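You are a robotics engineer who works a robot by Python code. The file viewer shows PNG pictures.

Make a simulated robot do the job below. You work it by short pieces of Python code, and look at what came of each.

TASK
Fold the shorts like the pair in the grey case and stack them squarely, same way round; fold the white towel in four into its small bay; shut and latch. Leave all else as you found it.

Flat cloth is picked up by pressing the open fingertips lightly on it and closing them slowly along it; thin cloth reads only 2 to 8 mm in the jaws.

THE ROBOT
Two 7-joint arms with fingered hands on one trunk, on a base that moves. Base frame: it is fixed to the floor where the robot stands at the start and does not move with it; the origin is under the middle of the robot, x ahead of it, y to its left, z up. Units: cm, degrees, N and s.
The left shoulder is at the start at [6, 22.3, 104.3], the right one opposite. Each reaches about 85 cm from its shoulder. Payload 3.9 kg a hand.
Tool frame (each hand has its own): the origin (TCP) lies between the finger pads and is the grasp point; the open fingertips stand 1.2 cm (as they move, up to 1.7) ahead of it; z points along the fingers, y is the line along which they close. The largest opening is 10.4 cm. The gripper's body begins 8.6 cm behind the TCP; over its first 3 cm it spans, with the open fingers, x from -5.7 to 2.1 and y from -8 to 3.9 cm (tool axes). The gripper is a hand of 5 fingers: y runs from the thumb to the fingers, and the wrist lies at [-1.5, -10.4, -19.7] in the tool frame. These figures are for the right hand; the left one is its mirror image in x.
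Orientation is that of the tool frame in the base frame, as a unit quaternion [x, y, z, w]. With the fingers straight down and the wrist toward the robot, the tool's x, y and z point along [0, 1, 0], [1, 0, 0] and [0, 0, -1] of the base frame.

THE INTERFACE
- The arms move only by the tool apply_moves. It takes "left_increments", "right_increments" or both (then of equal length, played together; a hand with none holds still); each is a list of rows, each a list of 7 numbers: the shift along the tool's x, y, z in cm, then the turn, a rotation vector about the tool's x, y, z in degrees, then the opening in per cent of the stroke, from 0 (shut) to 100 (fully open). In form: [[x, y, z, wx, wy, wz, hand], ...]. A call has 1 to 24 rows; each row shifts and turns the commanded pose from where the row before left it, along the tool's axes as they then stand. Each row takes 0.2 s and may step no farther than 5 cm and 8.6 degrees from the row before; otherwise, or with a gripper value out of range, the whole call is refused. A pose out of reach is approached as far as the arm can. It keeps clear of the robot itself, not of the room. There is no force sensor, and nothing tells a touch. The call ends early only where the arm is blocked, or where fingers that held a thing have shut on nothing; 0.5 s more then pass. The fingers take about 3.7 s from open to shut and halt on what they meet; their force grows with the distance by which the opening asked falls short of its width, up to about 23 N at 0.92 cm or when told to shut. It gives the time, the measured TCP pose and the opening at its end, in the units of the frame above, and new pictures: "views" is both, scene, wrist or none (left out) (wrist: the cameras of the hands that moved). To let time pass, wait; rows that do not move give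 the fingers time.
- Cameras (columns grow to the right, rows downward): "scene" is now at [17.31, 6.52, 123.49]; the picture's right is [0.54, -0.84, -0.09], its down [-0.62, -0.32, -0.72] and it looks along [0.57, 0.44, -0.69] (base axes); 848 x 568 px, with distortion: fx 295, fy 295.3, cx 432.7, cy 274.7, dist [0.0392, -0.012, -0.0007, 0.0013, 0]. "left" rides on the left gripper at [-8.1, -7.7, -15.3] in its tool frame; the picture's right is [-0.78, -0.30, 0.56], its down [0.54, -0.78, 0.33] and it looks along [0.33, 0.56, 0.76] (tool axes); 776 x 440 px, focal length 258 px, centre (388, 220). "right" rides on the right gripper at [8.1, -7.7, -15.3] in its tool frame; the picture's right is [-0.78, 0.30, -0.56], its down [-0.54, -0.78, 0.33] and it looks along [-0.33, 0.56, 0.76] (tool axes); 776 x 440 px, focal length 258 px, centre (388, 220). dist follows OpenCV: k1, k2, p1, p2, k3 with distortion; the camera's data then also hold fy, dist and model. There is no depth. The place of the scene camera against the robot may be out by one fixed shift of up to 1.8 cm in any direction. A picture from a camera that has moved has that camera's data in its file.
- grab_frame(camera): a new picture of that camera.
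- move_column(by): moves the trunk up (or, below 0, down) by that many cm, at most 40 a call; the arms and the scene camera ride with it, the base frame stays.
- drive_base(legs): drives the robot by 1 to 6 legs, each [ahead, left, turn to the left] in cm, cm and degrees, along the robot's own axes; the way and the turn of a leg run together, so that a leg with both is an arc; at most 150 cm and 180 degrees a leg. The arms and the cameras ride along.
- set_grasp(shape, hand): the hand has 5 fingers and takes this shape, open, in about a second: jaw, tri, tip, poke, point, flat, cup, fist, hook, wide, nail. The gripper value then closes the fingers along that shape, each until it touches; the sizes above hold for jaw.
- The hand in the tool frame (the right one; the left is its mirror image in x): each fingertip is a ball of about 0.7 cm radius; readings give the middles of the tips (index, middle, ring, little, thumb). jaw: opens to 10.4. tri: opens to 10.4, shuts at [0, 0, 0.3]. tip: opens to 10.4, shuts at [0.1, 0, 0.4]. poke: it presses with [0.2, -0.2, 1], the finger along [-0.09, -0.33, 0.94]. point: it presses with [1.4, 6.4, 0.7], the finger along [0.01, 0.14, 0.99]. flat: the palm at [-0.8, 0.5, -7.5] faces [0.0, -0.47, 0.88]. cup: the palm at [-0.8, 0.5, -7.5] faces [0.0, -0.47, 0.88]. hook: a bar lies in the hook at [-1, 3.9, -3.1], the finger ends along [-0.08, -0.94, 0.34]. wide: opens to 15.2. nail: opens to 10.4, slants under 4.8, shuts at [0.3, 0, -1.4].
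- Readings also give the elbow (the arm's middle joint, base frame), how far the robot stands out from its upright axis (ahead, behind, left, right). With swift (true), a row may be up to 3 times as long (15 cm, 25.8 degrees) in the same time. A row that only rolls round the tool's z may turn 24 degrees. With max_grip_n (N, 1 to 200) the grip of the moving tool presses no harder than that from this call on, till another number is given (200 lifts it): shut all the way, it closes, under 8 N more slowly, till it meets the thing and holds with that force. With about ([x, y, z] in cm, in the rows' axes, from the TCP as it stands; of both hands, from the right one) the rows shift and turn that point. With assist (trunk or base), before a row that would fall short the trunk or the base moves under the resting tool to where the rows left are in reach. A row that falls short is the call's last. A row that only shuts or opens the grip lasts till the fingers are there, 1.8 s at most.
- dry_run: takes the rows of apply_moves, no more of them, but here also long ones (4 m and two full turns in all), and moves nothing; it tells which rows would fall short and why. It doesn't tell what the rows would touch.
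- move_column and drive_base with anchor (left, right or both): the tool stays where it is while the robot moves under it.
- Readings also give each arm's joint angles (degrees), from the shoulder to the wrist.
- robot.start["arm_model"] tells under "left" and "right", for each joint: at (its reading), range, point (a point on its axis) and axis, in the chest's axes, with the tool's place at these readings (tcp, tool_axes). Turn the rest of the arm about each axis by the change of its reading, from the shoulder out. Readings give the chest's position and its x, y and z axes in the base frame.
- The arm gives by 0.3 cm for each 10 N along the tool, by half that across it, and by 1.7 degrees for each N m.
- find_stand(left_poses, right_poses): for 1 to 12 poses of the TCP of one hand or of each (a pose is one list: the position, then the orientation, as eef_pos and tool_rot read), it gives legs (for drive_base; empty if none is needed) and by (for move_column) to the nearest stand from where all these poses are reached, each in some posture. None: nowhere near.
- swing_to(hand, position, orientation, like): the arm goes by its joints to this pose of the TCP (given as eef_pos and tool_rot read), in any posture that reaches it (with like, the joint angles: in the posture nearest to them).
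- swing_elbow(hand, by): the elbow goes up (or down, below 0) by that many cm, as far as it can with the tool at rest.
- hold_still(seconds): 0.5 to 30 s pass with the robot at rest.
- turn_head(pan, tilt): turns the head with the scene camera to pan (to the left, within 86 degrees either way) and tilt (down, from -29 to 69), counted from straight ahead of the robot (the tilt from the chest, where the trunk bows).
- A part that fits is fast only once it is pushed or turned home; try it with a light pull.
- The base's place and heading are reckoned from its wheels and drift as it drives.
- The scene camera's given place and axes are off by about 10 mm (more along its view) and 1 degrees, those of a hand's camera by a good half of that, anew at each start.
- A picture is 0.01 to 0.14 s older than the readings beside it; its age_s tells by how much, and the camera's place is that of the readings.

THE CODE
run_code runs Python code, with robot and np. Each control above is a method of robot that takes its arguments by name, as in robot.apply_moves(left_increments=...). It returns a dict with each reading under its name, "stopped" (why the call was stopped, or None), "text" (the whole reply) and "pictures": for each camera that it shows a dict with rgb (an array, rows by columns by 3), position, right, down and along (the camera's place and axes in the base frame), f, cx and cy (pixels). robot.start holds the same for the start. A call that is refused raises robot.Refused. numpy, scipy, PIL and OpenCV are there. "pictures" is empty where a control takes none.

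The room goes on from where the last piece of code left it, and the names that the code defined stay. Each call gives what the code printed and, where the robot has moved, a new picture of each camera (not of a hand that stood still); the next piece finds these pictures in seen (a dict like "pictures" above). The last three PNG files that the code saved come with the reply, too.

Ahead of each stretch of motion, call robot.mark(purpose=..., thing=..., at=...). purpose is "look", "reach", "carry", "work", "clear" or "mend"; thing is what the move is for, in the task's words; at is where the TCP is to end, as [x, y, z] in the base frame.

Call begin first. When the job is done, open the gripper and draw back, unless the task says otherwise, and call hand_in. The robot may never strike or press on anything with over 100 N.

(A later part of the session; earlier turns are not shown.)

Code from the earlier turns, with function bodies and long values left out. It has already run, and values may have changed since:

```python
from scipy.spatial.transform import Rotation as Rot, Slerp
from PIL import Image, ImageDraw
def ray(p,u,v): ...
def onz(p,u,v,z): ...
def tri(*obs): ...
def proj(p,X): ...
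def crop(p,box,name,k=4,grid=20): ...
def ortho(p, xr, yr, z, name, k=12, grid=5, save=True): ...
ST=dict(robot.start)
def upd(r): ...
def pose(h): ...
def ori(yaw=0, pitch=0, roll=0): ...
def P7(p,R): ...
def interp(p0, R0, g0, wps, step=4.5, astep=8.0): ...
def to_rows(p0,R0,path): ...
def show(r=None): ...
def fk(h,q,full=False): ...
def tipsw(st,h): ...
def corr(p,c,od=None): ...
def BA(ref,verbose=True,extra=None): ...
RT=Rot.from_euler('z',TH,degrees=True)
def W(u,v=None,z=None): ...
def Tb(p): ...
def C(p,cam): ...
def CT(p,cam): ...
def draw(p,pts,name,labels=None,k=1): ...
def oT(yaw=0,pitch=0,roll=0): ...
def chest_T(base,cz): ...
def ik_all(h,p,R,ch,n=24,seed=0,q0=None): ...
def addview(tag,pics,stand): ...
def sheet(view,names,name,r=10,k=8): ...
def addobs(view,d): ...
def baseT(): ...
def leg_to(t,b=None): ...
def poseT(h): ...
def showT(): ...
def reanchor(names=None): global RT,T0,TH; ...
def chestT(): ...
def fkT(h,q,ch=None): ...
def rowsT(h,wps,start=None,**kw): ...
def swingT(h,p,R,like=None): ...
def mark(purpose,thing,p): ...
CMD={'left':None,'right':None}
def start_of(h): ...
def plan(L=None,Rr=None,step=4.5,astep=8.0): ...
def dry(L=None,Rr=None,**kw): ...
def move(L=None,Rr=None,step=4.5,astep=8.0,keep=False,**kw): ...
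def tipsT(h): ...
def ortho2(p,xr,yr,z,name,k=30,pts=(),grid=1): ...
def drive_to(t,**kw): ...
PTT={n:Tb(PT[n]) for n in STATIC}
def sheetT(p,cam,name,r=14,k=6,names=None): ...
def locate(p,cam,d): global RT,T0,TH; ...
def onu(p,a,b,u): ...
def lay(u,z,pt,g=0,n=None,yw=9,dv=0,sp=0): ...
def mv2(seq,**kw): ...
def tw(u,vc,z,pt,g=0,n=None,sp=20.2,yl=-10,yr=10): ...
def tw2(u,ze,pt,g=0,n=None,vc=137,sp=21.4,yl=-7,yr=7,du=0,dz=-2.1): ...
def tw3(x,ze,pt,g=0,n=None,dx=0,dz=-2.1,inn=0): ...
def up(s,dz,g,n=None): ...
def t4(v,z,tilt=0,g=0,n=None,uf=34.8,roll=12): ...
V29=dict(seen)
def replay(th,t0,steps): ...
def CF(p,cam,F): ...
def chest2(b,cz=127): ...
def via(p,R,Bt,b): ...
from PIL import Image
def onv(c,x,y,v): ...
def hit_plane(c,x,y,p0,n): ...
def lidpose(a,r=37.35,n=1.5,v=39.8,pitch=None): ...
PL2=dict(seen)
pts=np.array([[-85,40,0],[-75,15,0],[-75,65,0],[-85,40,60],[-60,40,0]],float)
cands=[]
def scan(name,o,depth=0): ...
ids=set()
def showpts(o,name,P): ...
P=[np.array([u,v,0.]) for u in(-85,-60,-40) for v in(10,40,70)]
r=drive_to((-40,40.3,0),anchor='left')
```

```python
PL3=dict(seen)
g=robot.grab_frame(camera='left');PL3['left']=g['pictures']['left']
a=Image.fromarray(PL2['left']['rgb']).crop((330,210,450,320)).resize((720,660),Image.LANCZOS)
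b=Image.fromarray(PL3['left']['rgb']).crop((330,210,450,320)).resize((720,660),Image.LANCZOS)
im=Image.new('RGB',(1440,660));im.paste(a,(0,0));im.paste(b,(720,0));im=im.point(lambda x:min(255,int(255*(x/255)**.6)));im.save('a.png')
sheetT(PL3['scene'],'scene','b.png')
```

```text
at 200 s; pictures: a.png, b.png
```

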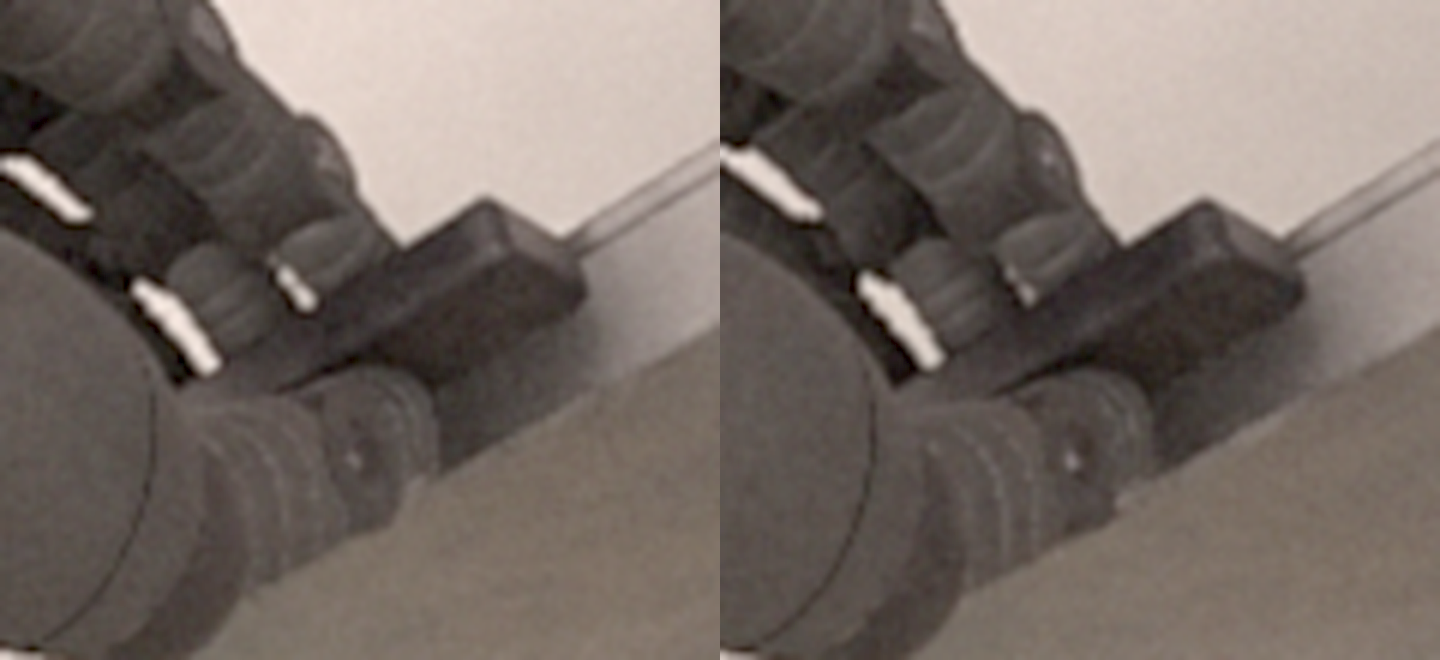

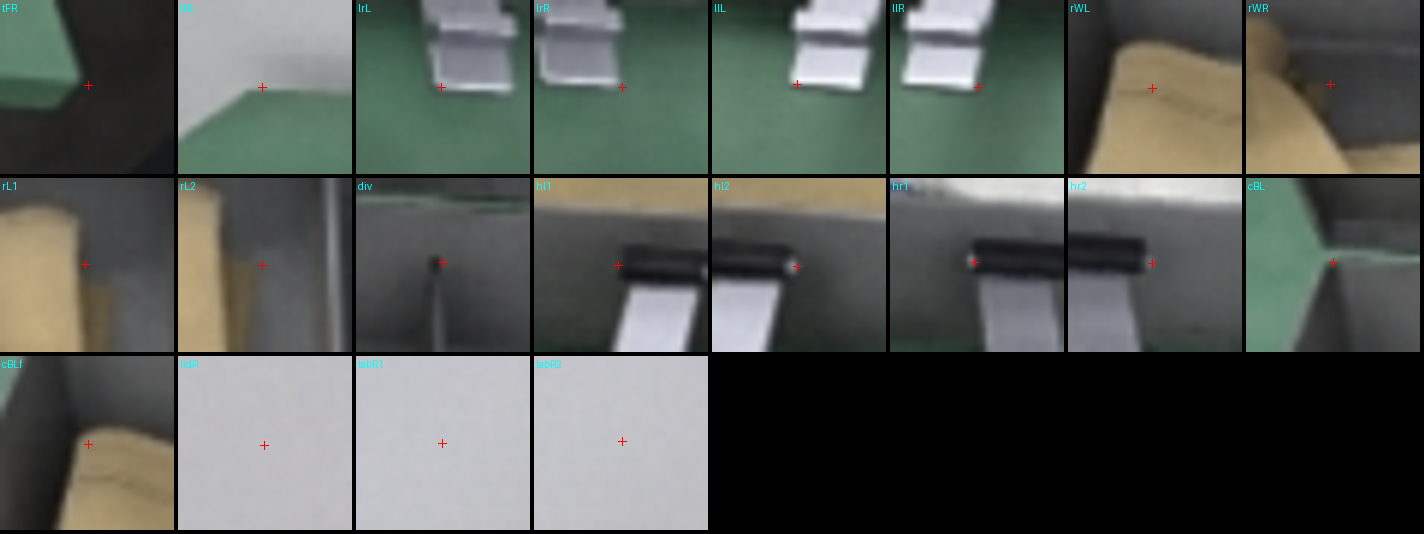

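```python
angs=[67,63.5,59,54,48.5,43,37.5,32,26.5,21,16,11.5,7.5,4.2,1.8,0.5,0]
pr0,Rr0=poseT('right');pr1=np.array([-4.0,11.5,93.0]);Rr1=oT(0,70)
from scipy.spatial.transform import Slerp
sl=Slerp([0,1],Rot.concatenate([Rr0,Rr1]))
ss=(1-np.cos(np.linspace(0,np.pi,len(angs)+1)[1:]))/2
Lw=[(*lidpose(a),0,1) for a in angs];Rw=[(pr0+(pr1-pr0)*s,sl(s),68,1) for s in ss]
dry(Lw,Rw)
ch=chest2(baseT(),126.53)
q=ST['right_joint angles']
for w in Rw[::3]+[Rw[-1],(np.array([0,23.5,89.6]),Rr1),(np.array([3.4,23.5,89.6]),Rr1),(np.array([6.7,23.5,97.2]),Rr1)]:
    s=ik_all('right',w[0],w[1],ch,n=1,q0=q)
    if s: q=s[0][0];print(w[0],q.round(),s[0][1][3].round())
    else: print(w[0],'none')
crop(PL3['right'],(200,225,285,290),'a.png',14)
crop(PL3['right'],(10,65,120,115),'b.png',12)
```

```text
17 rows: right hand would fall short: row 3, 5 (row 3: joint 4 at its end (1 is at the shoulder); short by 0.7 cm and 2.0 degrees; another posture of the arm reaches the last pose; with assist the robot looks for a place from which the rows are in reach)
[ -4.2   10.68 109.94] none
[ -4.18  10.78 107.86] none
[ -4.13  10.97 103.88] none
[-4.07 11.2  99.21] [  60.   82. -124.  132.  -72.  -71.  128.] [-34. -15. 122.]
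[-4.03 11.39 95.23] [  51.   67. -126.  119.  -78.  -94.  132.] [-28. -12. 116.]
[-4.   11.49 93.15] [  46.   59. -125.  111.  -79. -103.  134.] [-26. -10. 113.]
[-4.  11.5 93. ] [  46.   59. -124.  110.  -79. -103.  134.] [-26. -10. 113.]
[ 0.  23.5 89.6] [  43.   38. -118.  100.  -71. -104.  125.] [-21.  -1. 106.]
[ 3.4 23.5 89.6] [  45.   37. -117.   97.  -68. -101.  127.] [-20.  -1. 107.]
[ 6.7 23.5 97.2] [  54.   42. -114.  108.  -64.  -96.  121.] [-18.  -3. 111.]
at 200 s; pictures: scene, a.png, b.png
```

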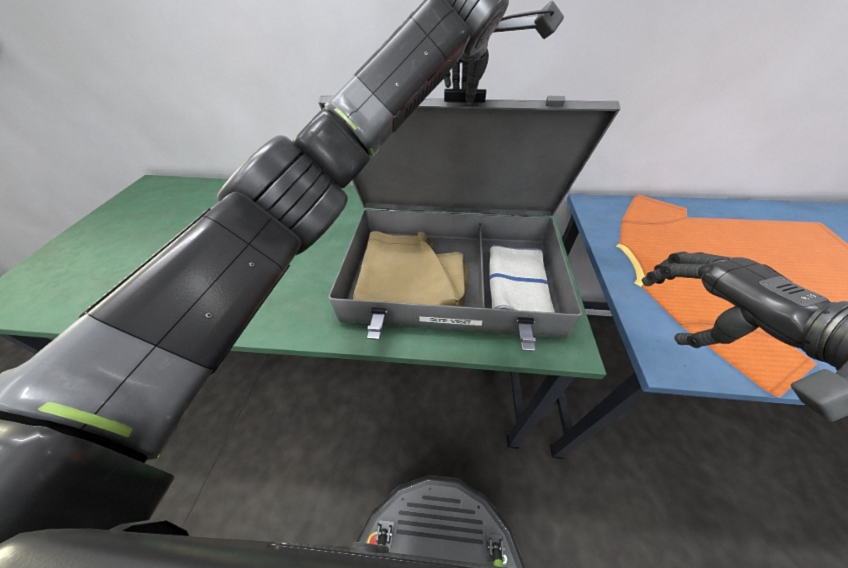

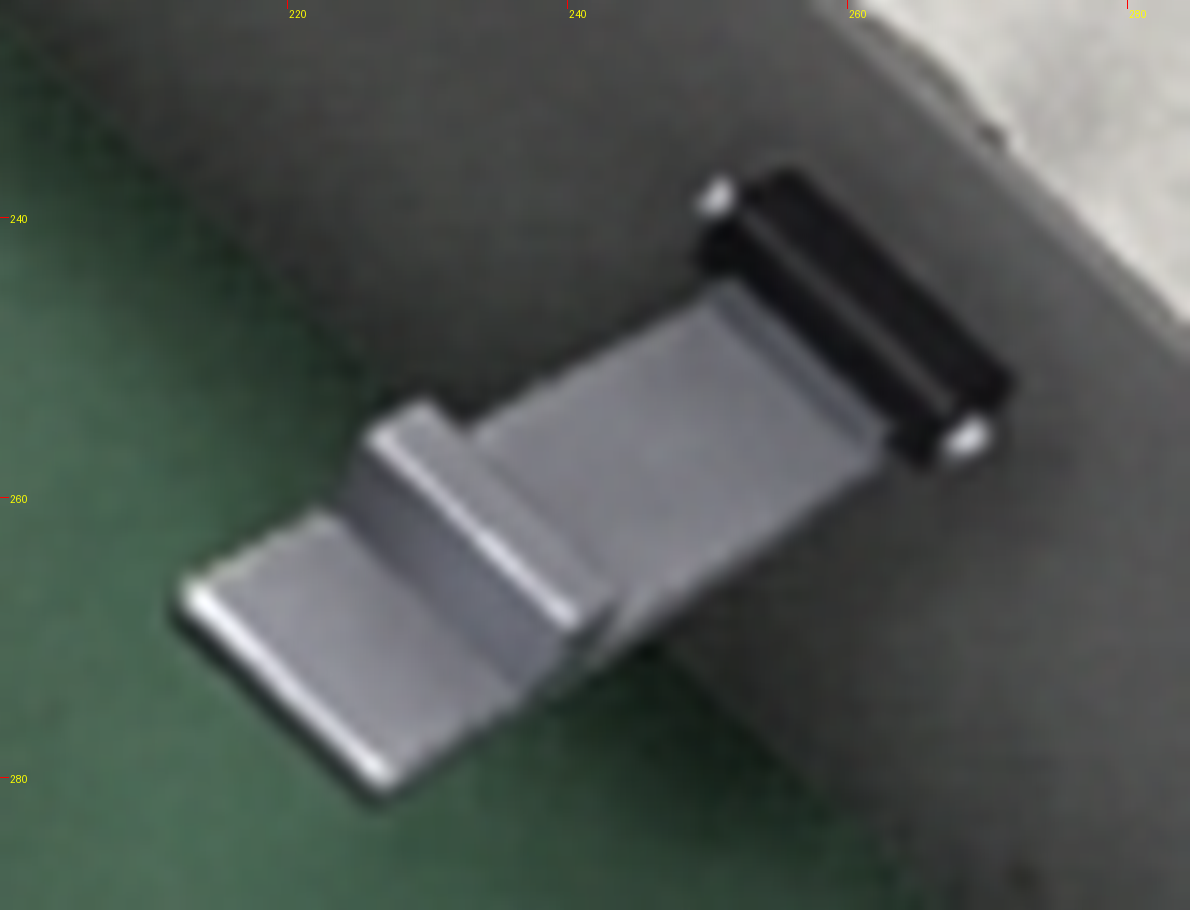

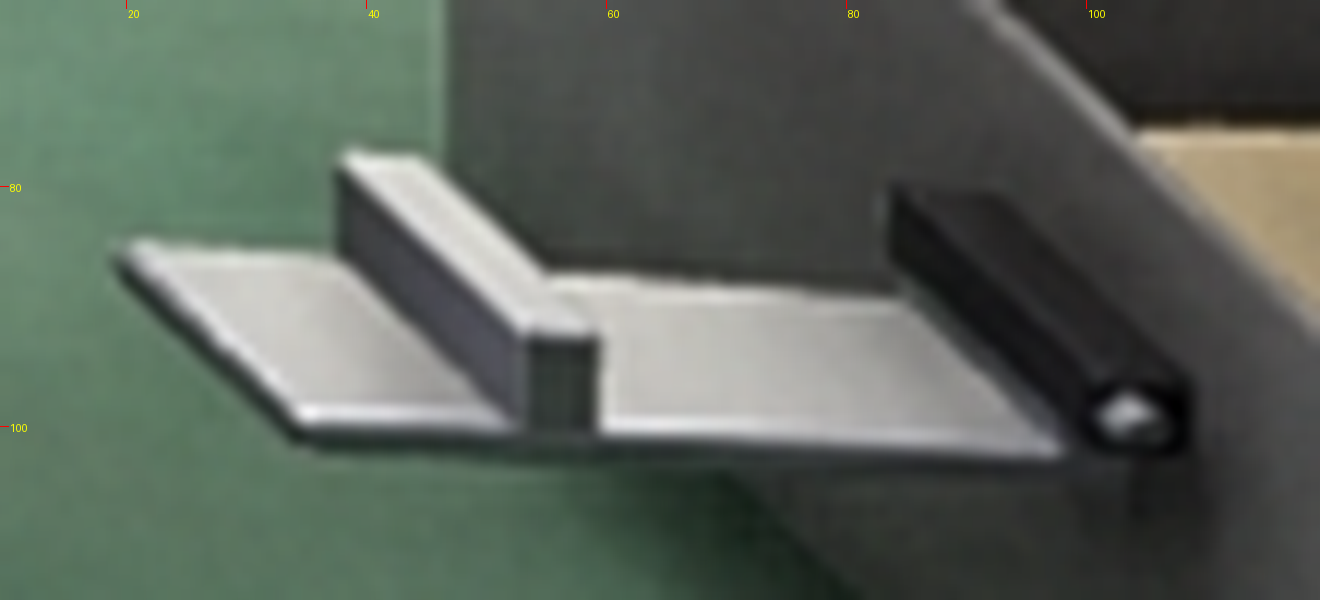

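```python
dry(Lw,None)
mark('work','lid of the grey case (shut it)',lidpose(0)[0])
r=move(Lw,None,keep=True)
print(tipsT('left'));showT()
g=robot.grab_frame(camera='right');PR4=g['pictures']['right'];Image.fromarray(PR4['rgb']).resize((1552,880)).save('a.png')
```

```text
17 rows: every row is in reach
left at [ 6.54 39.71 91.9 ] err [-0.08 -0.09  0.26] 0.7 deg w 0.66 rows 17
left joints allow a turn about the tool's z of: [280.0, -90.0]
[[ 7.13 39.2  92.7 ]
 [ 7.17 40.79 92.77]
 [ 6.84 42.46 92.8 ]
 [ 5.59 44.   92.91]
 [ 6.44 39.68 90.65]]
left [ 6.54 39.71 91.9 ] y [0.3  0.   0.95] z [ 0.95 -0.   -0.3 ] w 0.66 q [ 34  15 -95  83 -76 -89 112] el [-20.49  68.78  99.9 ]
right [ -4.29  10.68 110.12] y [0.85 0.32 0.42] z [ 0.39  0.15 -0.91] w 7.06 q [ 42 107 -56 144  29 -22  66] el [-43.21 -14.07 133.4 ]
base [-39.72  39.91  -0.08] chest z 126.5 t 204.2
at 204 s; pictures: scene, left, a.png
```

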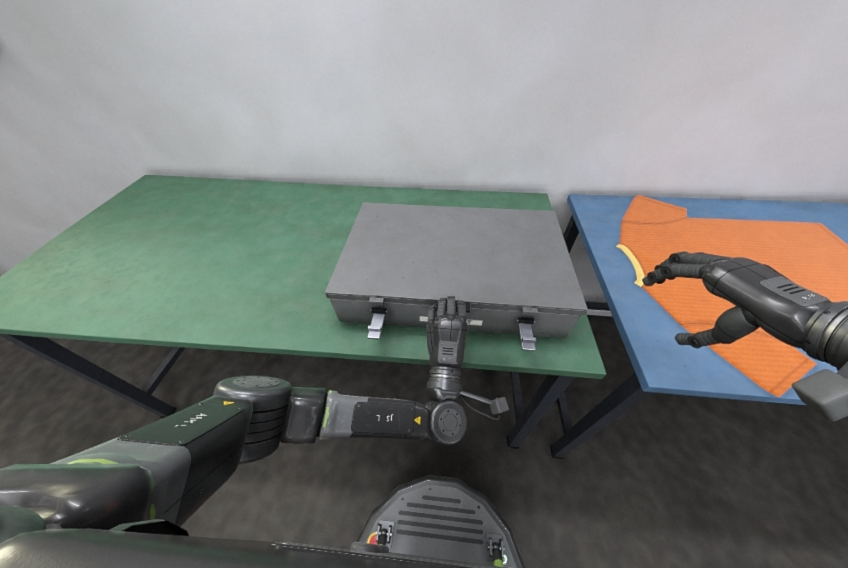

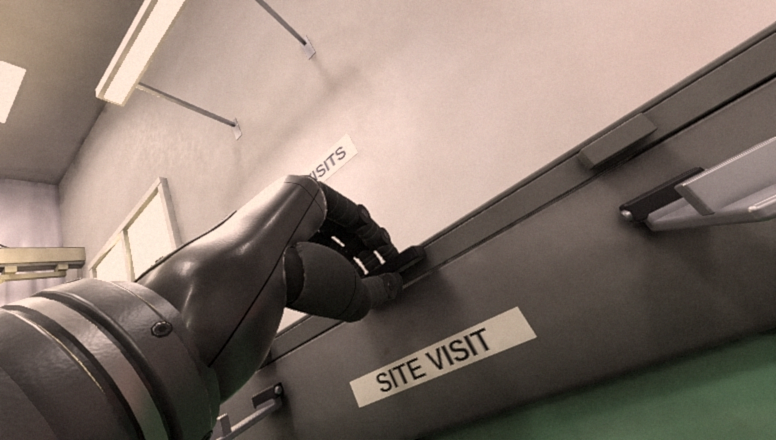

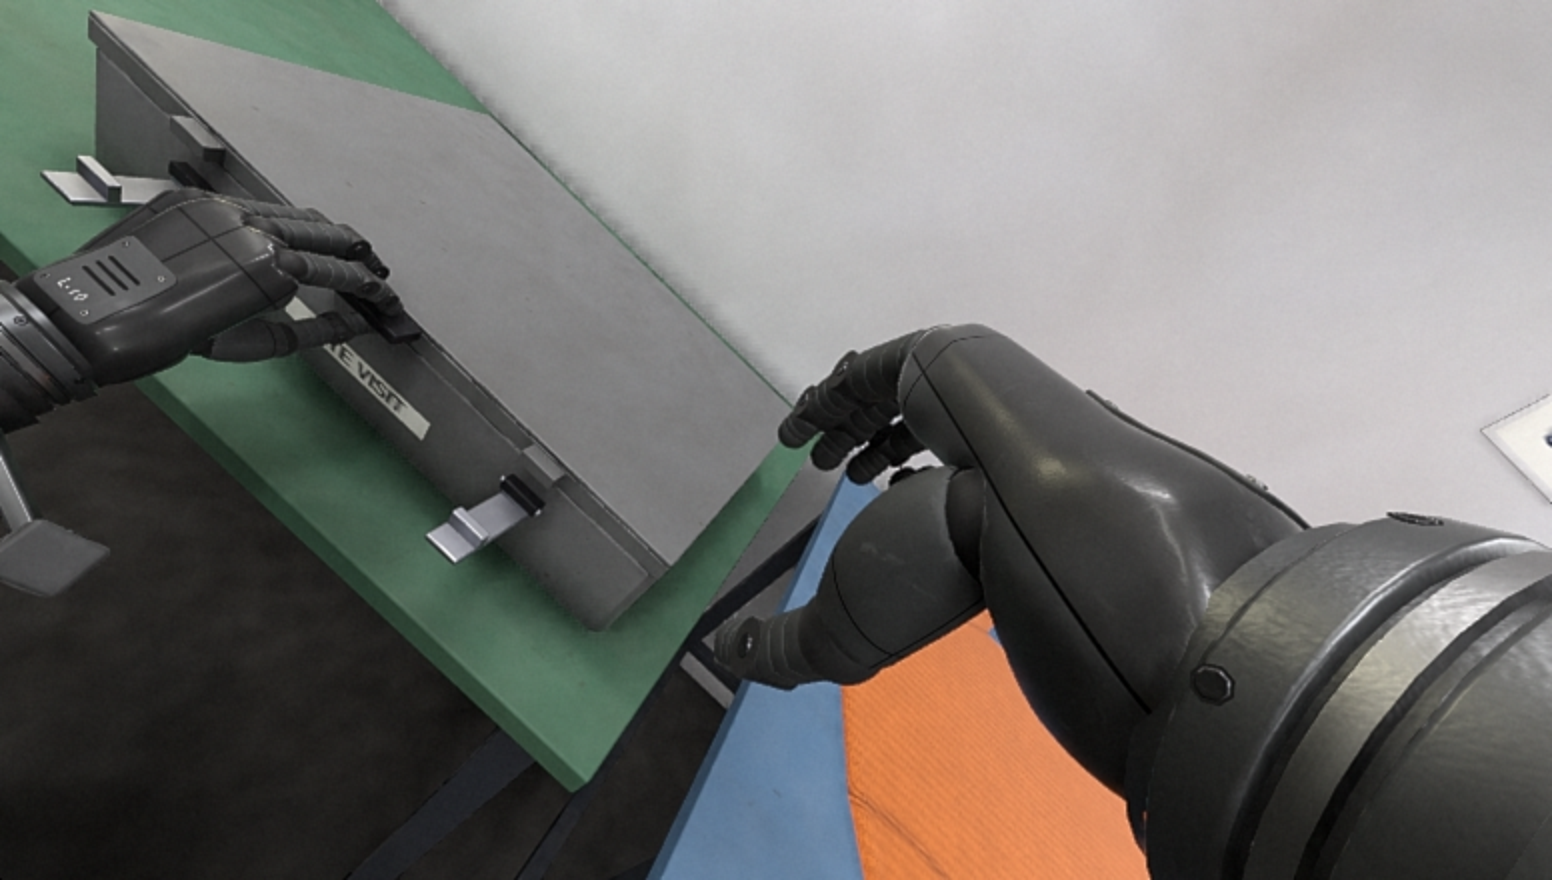

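```python
PL4=dict(seen);PL4['right']=PR4
def cropg(p,box,name,k=8,gam=.65):
    q=dict(p);q['rgb']=(255*(p['rgb']/255.)**gam).astype(np.uint8);crop(q,box,name,k,10)
cropg(PL4['left'],(570,100,776,250),'a.png',7)
cropg(PL4['right'],(205,210,300,290),'b.png',13)
cropg(PL4['right'],(15,45,125,115),'c.png',12)
```

```text
at 204 s; pictures: a.png, b.png, c.png
```

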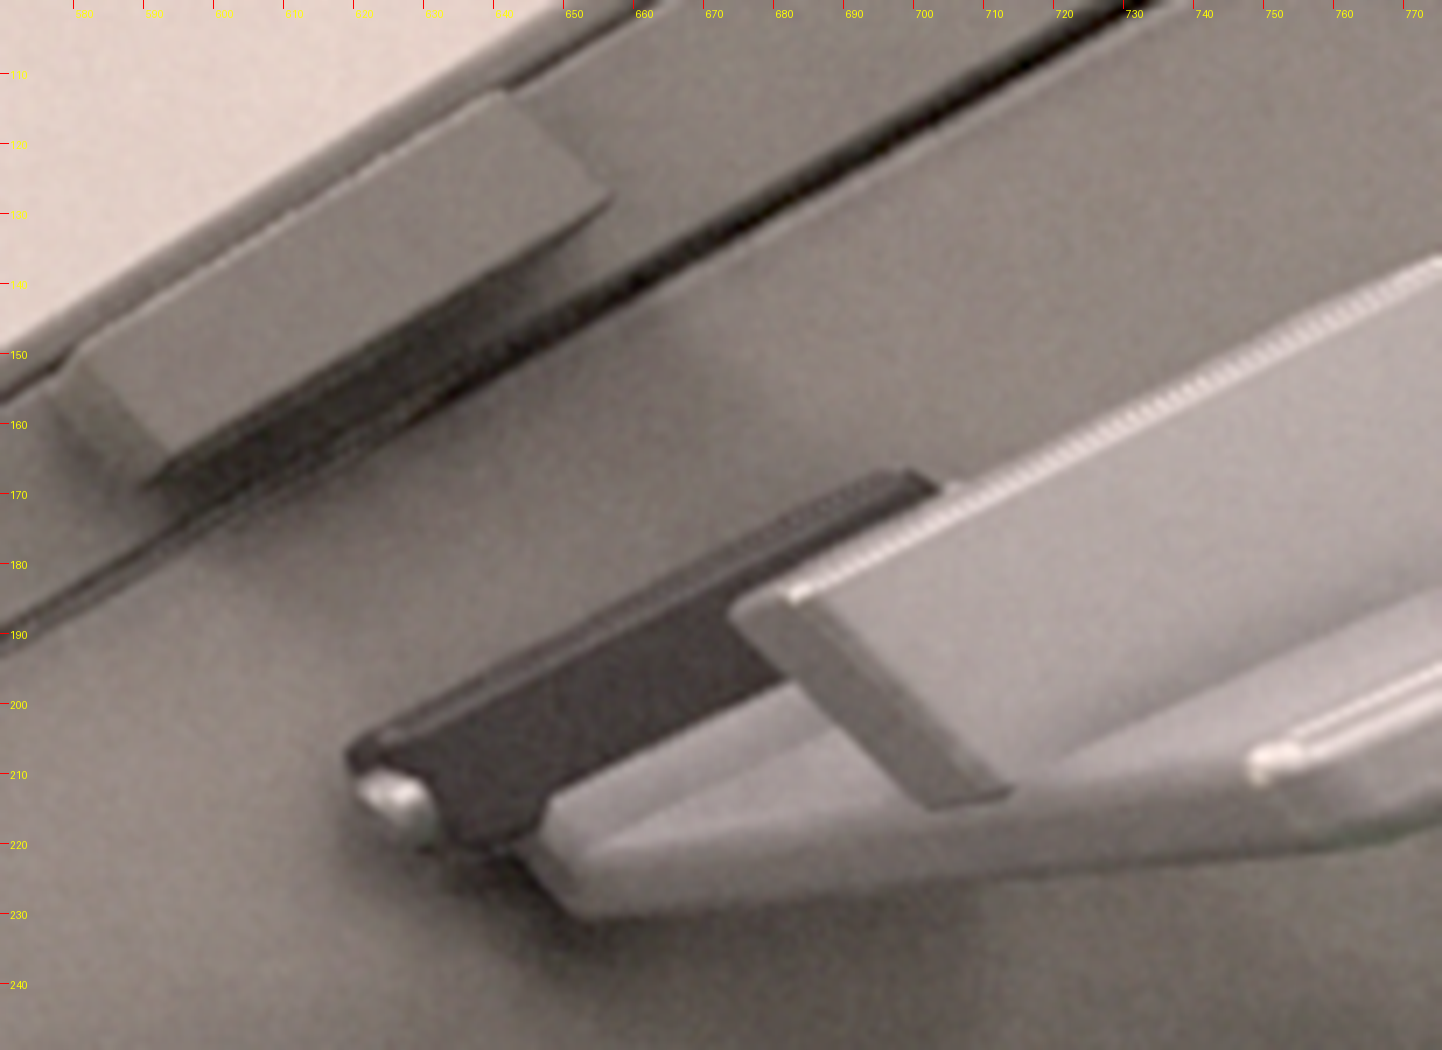

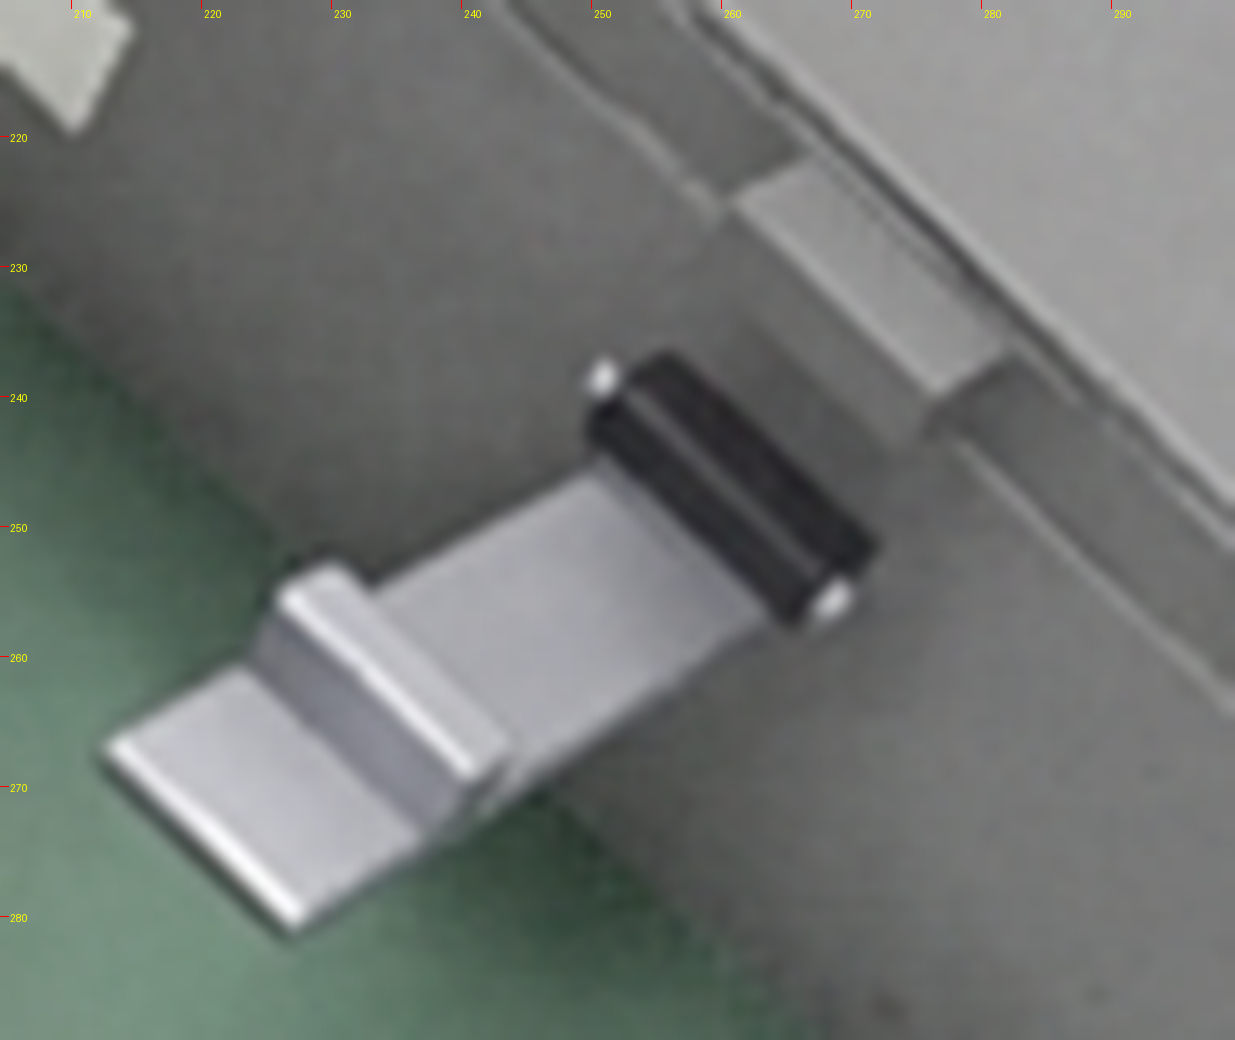

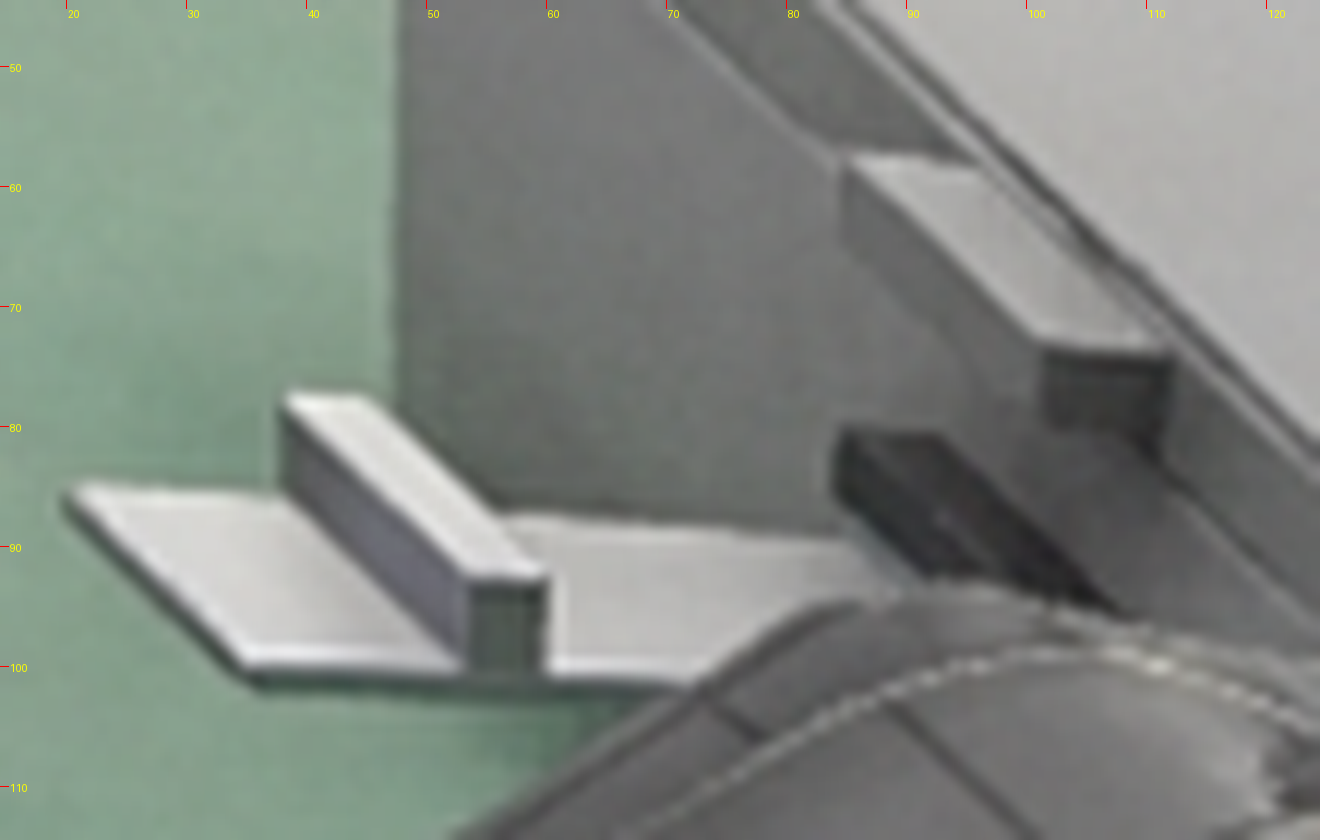

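```python
cl=CT(PL4['left'],'left');cr=CT(PL4['right'],'right');cs=CT(PL4['scene'],'scene')
print('pin L',tri((cl,626,213.5),(cr,251,238.5)))
print('tip L top',tri((cl,750,208.5),(cr,213.3,266.8)))
print('hook L top outer',tri((cl,683,184.5),(cr,226.5,255.7)))
print('catch top front L',tri((cl,581,149),(cr,261,225)))
print('catch top front R',tri((cl,640.5,112.5),(cr,276.5,239.7)))
vv=tri((cl,750,208.5),(cr,213.3,266.8))[0][1]
for nm,xy in dict(root_bot=(653,230.5),root_top=(653,221.5),mid_bot=(712,225),tip_bot=(758,219),hook_root_in=(702,215),hook_root_out=(714,213),hook_top_in=(674,186),hook_top_out=(683,184.5)).items(): print(nm,onv(cl,*xy,vv))
# left latch from the right camera and the scene camera
for nm,xy in dict(tipR=(35.5,99.5),hookR=(53.5,92.5),hookR_in=(60,92.3),catchR=(101.3,73.2),catchR_b=(112,73.7)).items(): print(nm,onv(cr,*xy,55.9 if 'catch' not in nm else 55.6))
print(proj(cr,PTT['llR']),proj(cr,PTT['llL']),proj(cr,PTT['lrL']),proj(cr,PTT['lrR']))
cropg(PL4['scene'],(355,285,400,345),'a.png',14,1);cropg(PL4['scene'],(505,295,550,355),'b.png',14,1);cropg(PL4['left'],(200,370,300,440),'c.png',10)
```

```text
pin L (array([ 7.27, 25.48, 87.92]), array([0.1, 0.1]))
tip L top (array([ 0.83, 24.85, 86.88]), array([0.05, 0.05]))
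hook L top outer (array([ 2.35, 24.89, 88.22]), array([0.01, 0.01]))
catch top front L (array([ 6.74, 25.14, 92.08]), array([0.01, 0.01]))
catch top front R (array([ 6.73, 22.08, 92.09]), array([0.04, 0.04]))
root_bot [ 7.7  24.85 86.47]
root_top [ 6.88 24.85 86.97]
mid_bot [ 2.97 24.85 86.45]
tip_bot [ 0.84 24.85 86.5 ]
hook_root_in [ 2.98 24.85 86.9 ]
hook_root_out [ 2.3  24.85 86.9 ]
hook_top_in [ 2.96 24.85 88.27]
hook_top_out [ 2.42 24.85 88.21]
tipR [ 0.52 55.9  87.03]
hookR [ 2.07 55.9  88.25]
hookR_in [ 2.66 55.9  88.35]
catchR [ 6.41 55.6  92.14]
catchR_b [ 7.58 55.6  92.27]
[[ 36.96 102.05]] [[21.52 88.47]] [[212.83 269.27]] [[227.26 283.07]]
at 204 s; pictures: a.png, b.png, c.png
```

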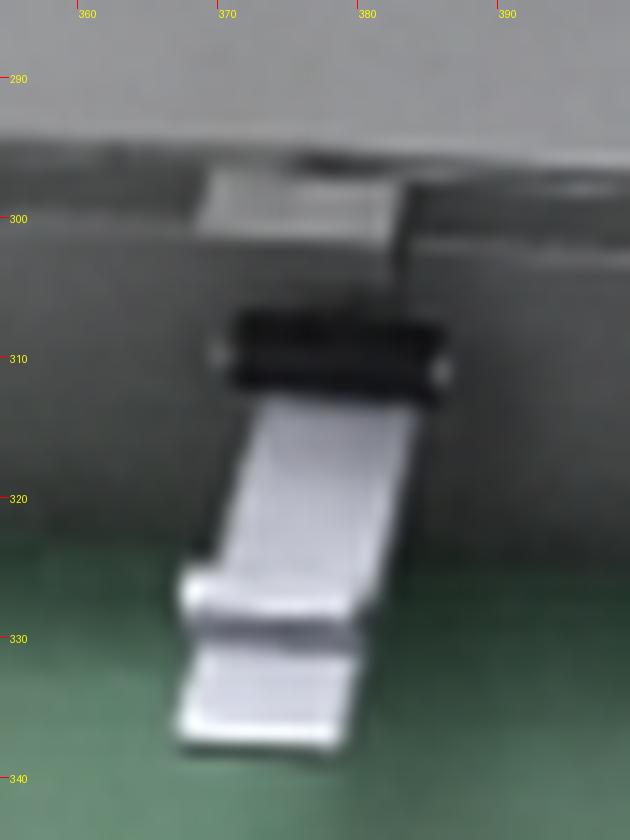

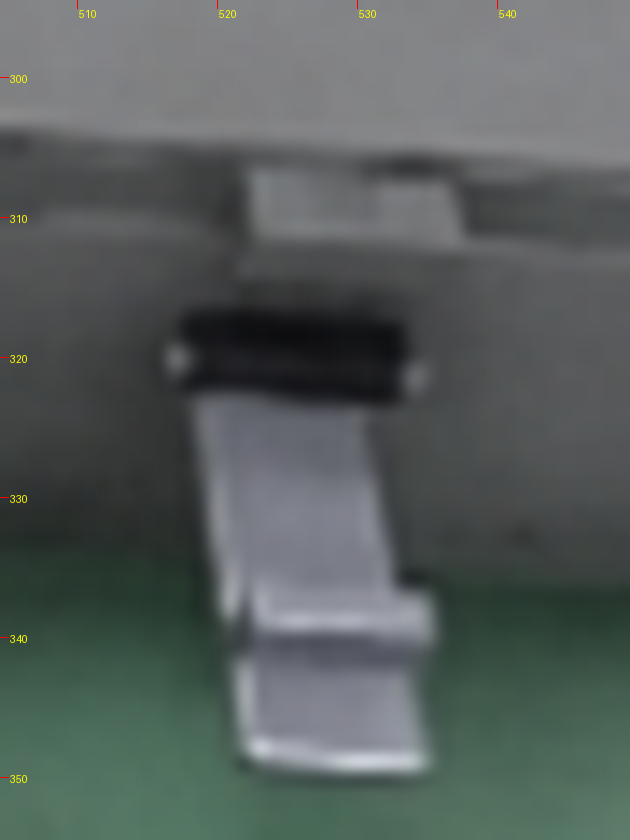

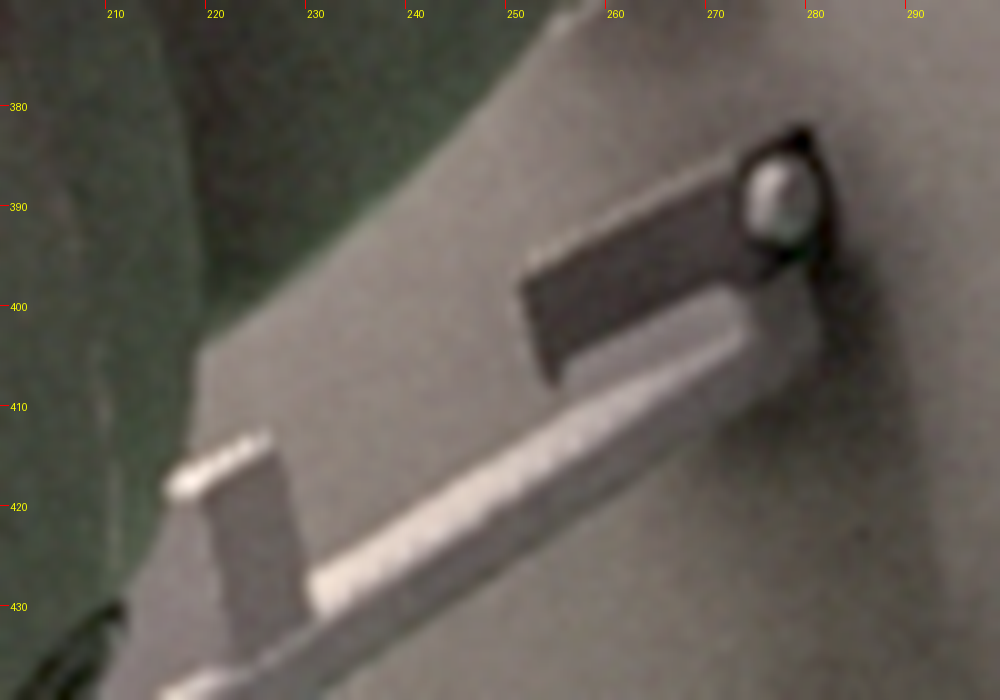

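```python
print('pin R (left latch)',tri((cl,277.5,389.5),(cs,385.9,310.8)))
print('hook R top outer',tri((cl,217.5,417.8),(cr,53.5,92.5)),tri((cl,217.5,417.8),(cs,379.3,328.3)))
print('hook R top inner',tri((cl,226,413),(cr,60,92.3)))
print('scene tips',[onz(cs,x,y,86.88) for x,y in [(367.5,336.3),(378.5,337.2),(522.3,348),(534.5,349)]])
print('scene pins',[onz(cs,x,y,87.92) for x,y in [(370,309.6),(385.9,310.8),(517,319.9),(534.2,321.3)]])
# fingertips in tool frame at 68 %
print(ST['right_fingertips'])
```

```text
pin R (left latch) (array([ 7.15, 55.64, 87.75]), array([0.02, 0.02]))
hook R top outer (array([ 2.05, 55.97, 88.22]), array([0.06, 0.06])) (array([ 2.04, 56.04, 88.22]), array([0.02, 0.02]))
hook R top inner (array([ 2.74, 56.1 , 88.21]), array([0.03, 0.03]))
scene tips [array([ 0.63, 58.56, 86.88]), array([ 0.62, 56.09, 86.88]), array([ 0.79, 24.82, 86.88]), array([ 0.79, 22.28, 86.88])]
scene pins [array([ 7.07, 59.36, 87.92]), array([ 7.05, 55.59, 87.92]), array([ 7.2 , 25.47, 87.92]), array([ 7.17, 21.68, 87.92])]
[[0.6, 4.21, 0.37], [-1.02, 4.13, 0.37], [-2.78, 4.29, 0.04], [-4.22, 4.1, -1.17], [0.01, -4.31, 0.3]]
at 204 s; pictures: none, as the robot has not moved
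```

```python
LH={'left':np.array([7.1,57.35,87.85]),'right':np.array([7.25,23.57,87.92])}
RLt=oT(0,70);TH68=np.array([0,-4.31,.3])
def ball(h,phi,rho=5.3,nu=2.15):
    t=np.radians(phi);return LH[h]+rho*np.array([-np.cos(t),0,np.sin(t)])+nu*np.array([-np.sin(t),0,-np.cos(t)])
def tcp_b(b): return np.array(b,float)-RLt.apply(TH68)
preL=tcp_b([-1.3,57.35,85.0]);preR=tcp_b([-1.2,23.57,85.05]);print(preL,preR)
pl0,Rl0=CMD['left'];pr0,Rr0=poseT('right')
from scipy.interpolate import PchipInterpolator as PC
N=14;ts=np.arange(1,N+1)
fl=PC([0,2,3,5,7,10,12,14],[pl0,pl0+[0,0,.2],pl0+[-1,0,.2],[2.6,41,91.6],[.2,46.5,90.8],[-.4,55.3,89.5],preL+[-.15,0,0],preL])
fr=PC([0,2,5,8,11,14],[pr0,pr0+[.3,0,-2.2],[-2.8,11.5,100.5],[-1.6,15,93.5],[-.7,20.8,90],preR])
sr=PC([0,2,5,8,11,14],[0,.02,.25,.62,.92,1]);slr=Slerp([0,1],Rot.concatenate([Rr0,RLt]));sll=Slerp([0,1],Rot.concatenate([Rl0,RLt]))
Lw=[(fl(t),sll(np.clip((t-3)/8,0,1)),68,1) for t in ts];Rw=[(fr(t),slr(float(np.clip(sr(t),0,1))),68,1) for t in ts]
for a,b in zip(Lw,Rw):
    ca=a[0]+a[1].apply([-8.1,-7.7,-15.3]);cb=b[0]+b[1].apply([8.1,-7.7,-15.3]);print(a[0],b[0],'cam gap %.1f'%np.linalg.norm(ca-cb))
def arc(h): return [(tcp_b(ball(h,0)+[-1.0,0,-.7]),RLt,68,1),(tcp_b(ball(h,0)+[0,0,-.3]),RLt,68,1)]+[(tcp_b(ball(h,p)),RLt,68,1) for p in(15,32,50,66,78,86,90)]
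dry(Lw+arc('left'),Rw+arc('right'))
```

```text
[-0.11 57.35 89.15] [-0.01 23.57 89.2 ]
[ 6.61 39.8  91.78] [ -4.17  10.68 109.25] cam gap 36.8
[ 6.61 39.8  91.84] [ -3.99  10.68 107.92] cam gap 35.5
[ 5.61 39.8  91.84] [ -3.67  10.79 105.87] cam gap 33.0
[ 4.15 40.15 91.77] [ -3.24  11.09 103.16] cam gap 29.5
[ 2.6 41.  91.6] [ -2.8  11.5 100.5] cam gap 26.4
[ 1.16 43.29 91.26] [-2.39 12.28 97.96] cam gap 24.3
[ 0.2 46.5 90.8] [-1.98 13.54 95.47] cam gap 22.9
[-0.12 49.71 90.33] [-1.6 15.  93.5] cam gap 22.4
[-0.32 52.99 89.85] [-1.27 16.87 92.  ] cam gap 22.3
[-0.4 55.3 89.5] [-0.97 19.06 90.75] cam gap 21.2
[-0.35 56.69 89.27] [-0.7 20.8 90. ] cam gap 20.3
[-0.26 57.35 89.15] [-0.45 21.98 89.6 ] cam gap 19.4
[-0.18 57.35 89.15] [-0.22 22.94 89.31] cam gap 18.3
[-0.11 57.35 89.15] [-0.01 23.57 89.2 ] cam gap 17.6
23 rows: every row is in reach
at 204 s; pictures: scene
```

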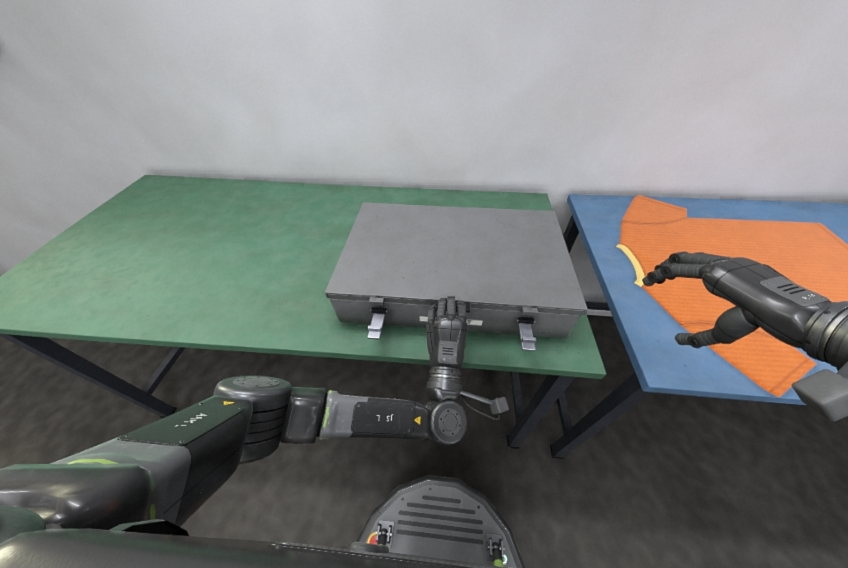

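```python
pc=np.array([3.6,40.3,91.8])
mark('clear','lid of the grey case (grip tab)',pc)
r=move([(pl0+[0,0,.2],Rl0,16,1),(pl0+[-1.2,0,.2],Rl0,30,1),(pc,Rl0,40,1)],None,keep=True,max_grip_n=200,views='none')
print(r['stopped'])
if not r['stopped']:
    fl=PC([0,2,4,6,8,10,12,14],[pc,[1.9,41.6,91.6],[.5,45.3,91.0],[-.2,49.8,90.3],[-.45,53.8,89.7],[-.45,56.4,89.3],preL+[-.2,0,0],preL])
    Lw=[(fl(t),sll(np.clip(t/8,0,1)),68,1) for t in ts]
    mark('reach','latches of the grey case',preL)
    r=move(Lw,Rw,keep=True)
    print(tipsT('left'));print(tipsT('right'));showT()
```

```text
left at [ 3.64 40.23 91.75] err [ 0.04 -0.07 -0.05] 0.1 deg w 4.09 rows 3
left joints allow a turn about the tool's z of: [280.0, -100.0]
None
left at [-0.06 57.32 89.09] err [ 0.05 -0.03 -0.06] 0.1 deg w 7.16 rows 14
right at [ 0.15 23.7  89.18] err [ 0.16  0.13 -0.02] 0.2 deg w 7.06 rows 14
left joints allow a turn about the tool's z of: [260.0, -140.0]|right joints allow a turn about the tool's z of: [140.0, -260.0]
[[ 1.8  56.75 92.97]
 [ 1.78 58.41 92.83]
 [ 1.32 59.95 93.11]
 [ 0.26 61.59 93.72]
 [-1.29 57.28 84.88]]
[[ 1.93 24.31 93.02]
 [ 1.9  22.69 92.94]
 [ 1.65 20.93 93.2 ]
 [ 0.45 19.48 93.44]
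 [-1.02 23.7  85.02]]
left [-0.06 57.32 89.09] y [0.34 0.   0.94] z [ 0.94 -0.   -0.34] w 7.16 q [  30   42 -100   99  -81  -93  124] el [-26.08  82.89 104.2 ]
right [ 0.15 23.7  89.18] y [0.34 0.   0.94] z [ 0.94  0.   -0.34] w 7.06 q [  32   40 -103   99  -80  -95  123] el [-25.16  -2.05 104.1 ]
base [-39.72  39.91  -0.08] chest z 126.56 t 210.0
at 210 s; pictures: scene, right, left
```

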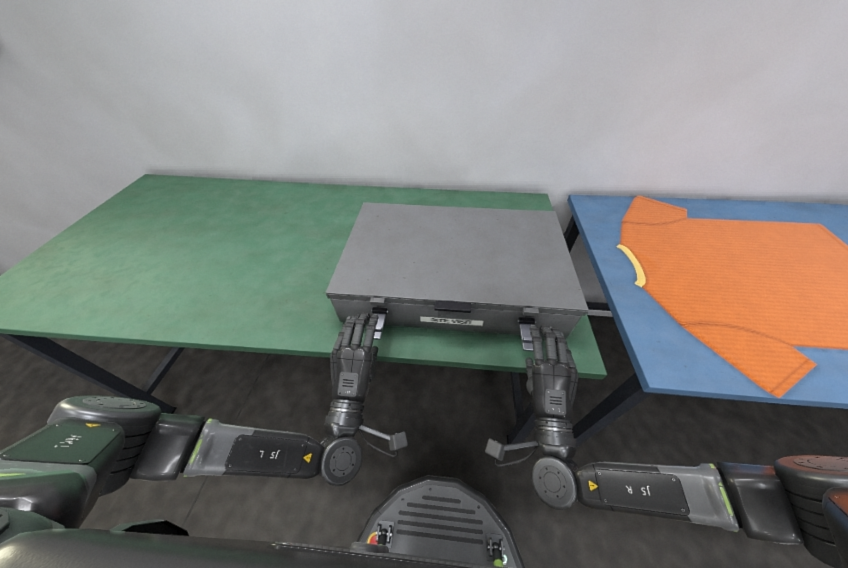

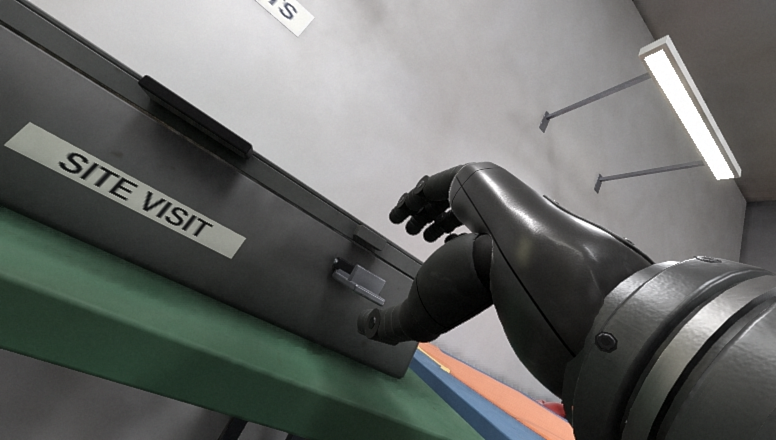

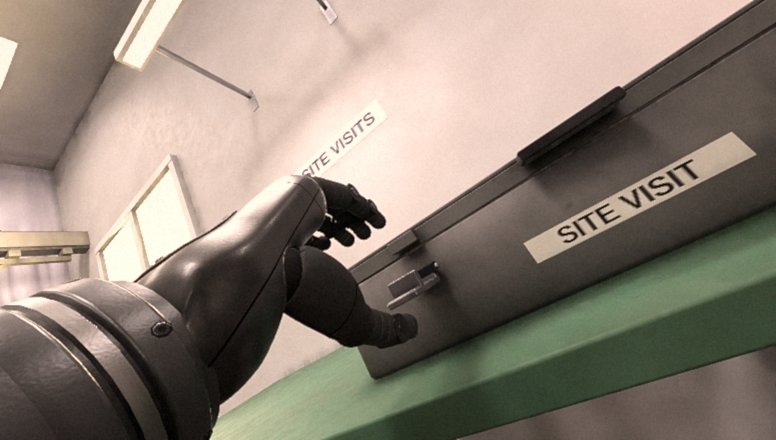

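```python
PL5=dict(seen)
def latch_pts(h,phi):
    t=np.radians(phi);er=np.array([-np.cos(t),0,np.sin(t)]);en=np.array([-np.sin(t),0,-np.cos(t)]);out=[]
    for dv in(-1.27,1.27):
        out.append([LH[h]+[0,dv,0]+r*er+n*en for r,n in[(0,1.45),(6.45,1.45),(6.45,1.02),(4.92,1.02),(4.92,-.33),(4.3,-.33),(4.3,1.02),(0,1.02)]])
    return np.array(out)
def overlay(p,cam,h,phi,box,name,k=8,gam=.6,draw=True):
    c=CT(p,cam);im=Image.fromarray((255*(p['rgb']/255.)**gam).astype(np.uint8)).crop(box).resize(((box[2]-box[0])*k,(box[3]-box[1])*k),Image.LANCZOS);d=ImageDraw.Draw(im)
    f=lambda X:[tuple((q+.5-np.array(box[:2]))*k) for q in proj(c,X)]
    if draw:
        P=latch_pts(h,phi)
        for s in P: d.line(f(s),fill=(255,0,0))
        for i in(1,2,4): d.line(f(P[:,i]),fill=(255,0,0))
        for x,y in f(tipsT(h)[[0,4]]): d.ellipse([x-3,y-3,x+3,y+3],fill=(0,255,0))
    if name: im.save(name)
    return im
overlay(PL5['right'],'right','right',0,(310,210,430,350),'a.png',7);overlay(PL5['left'],'left','left',0,(350,215,470,355),'b.png',7)
```

```text
at 210 s; pictures: a.png, b.png
```

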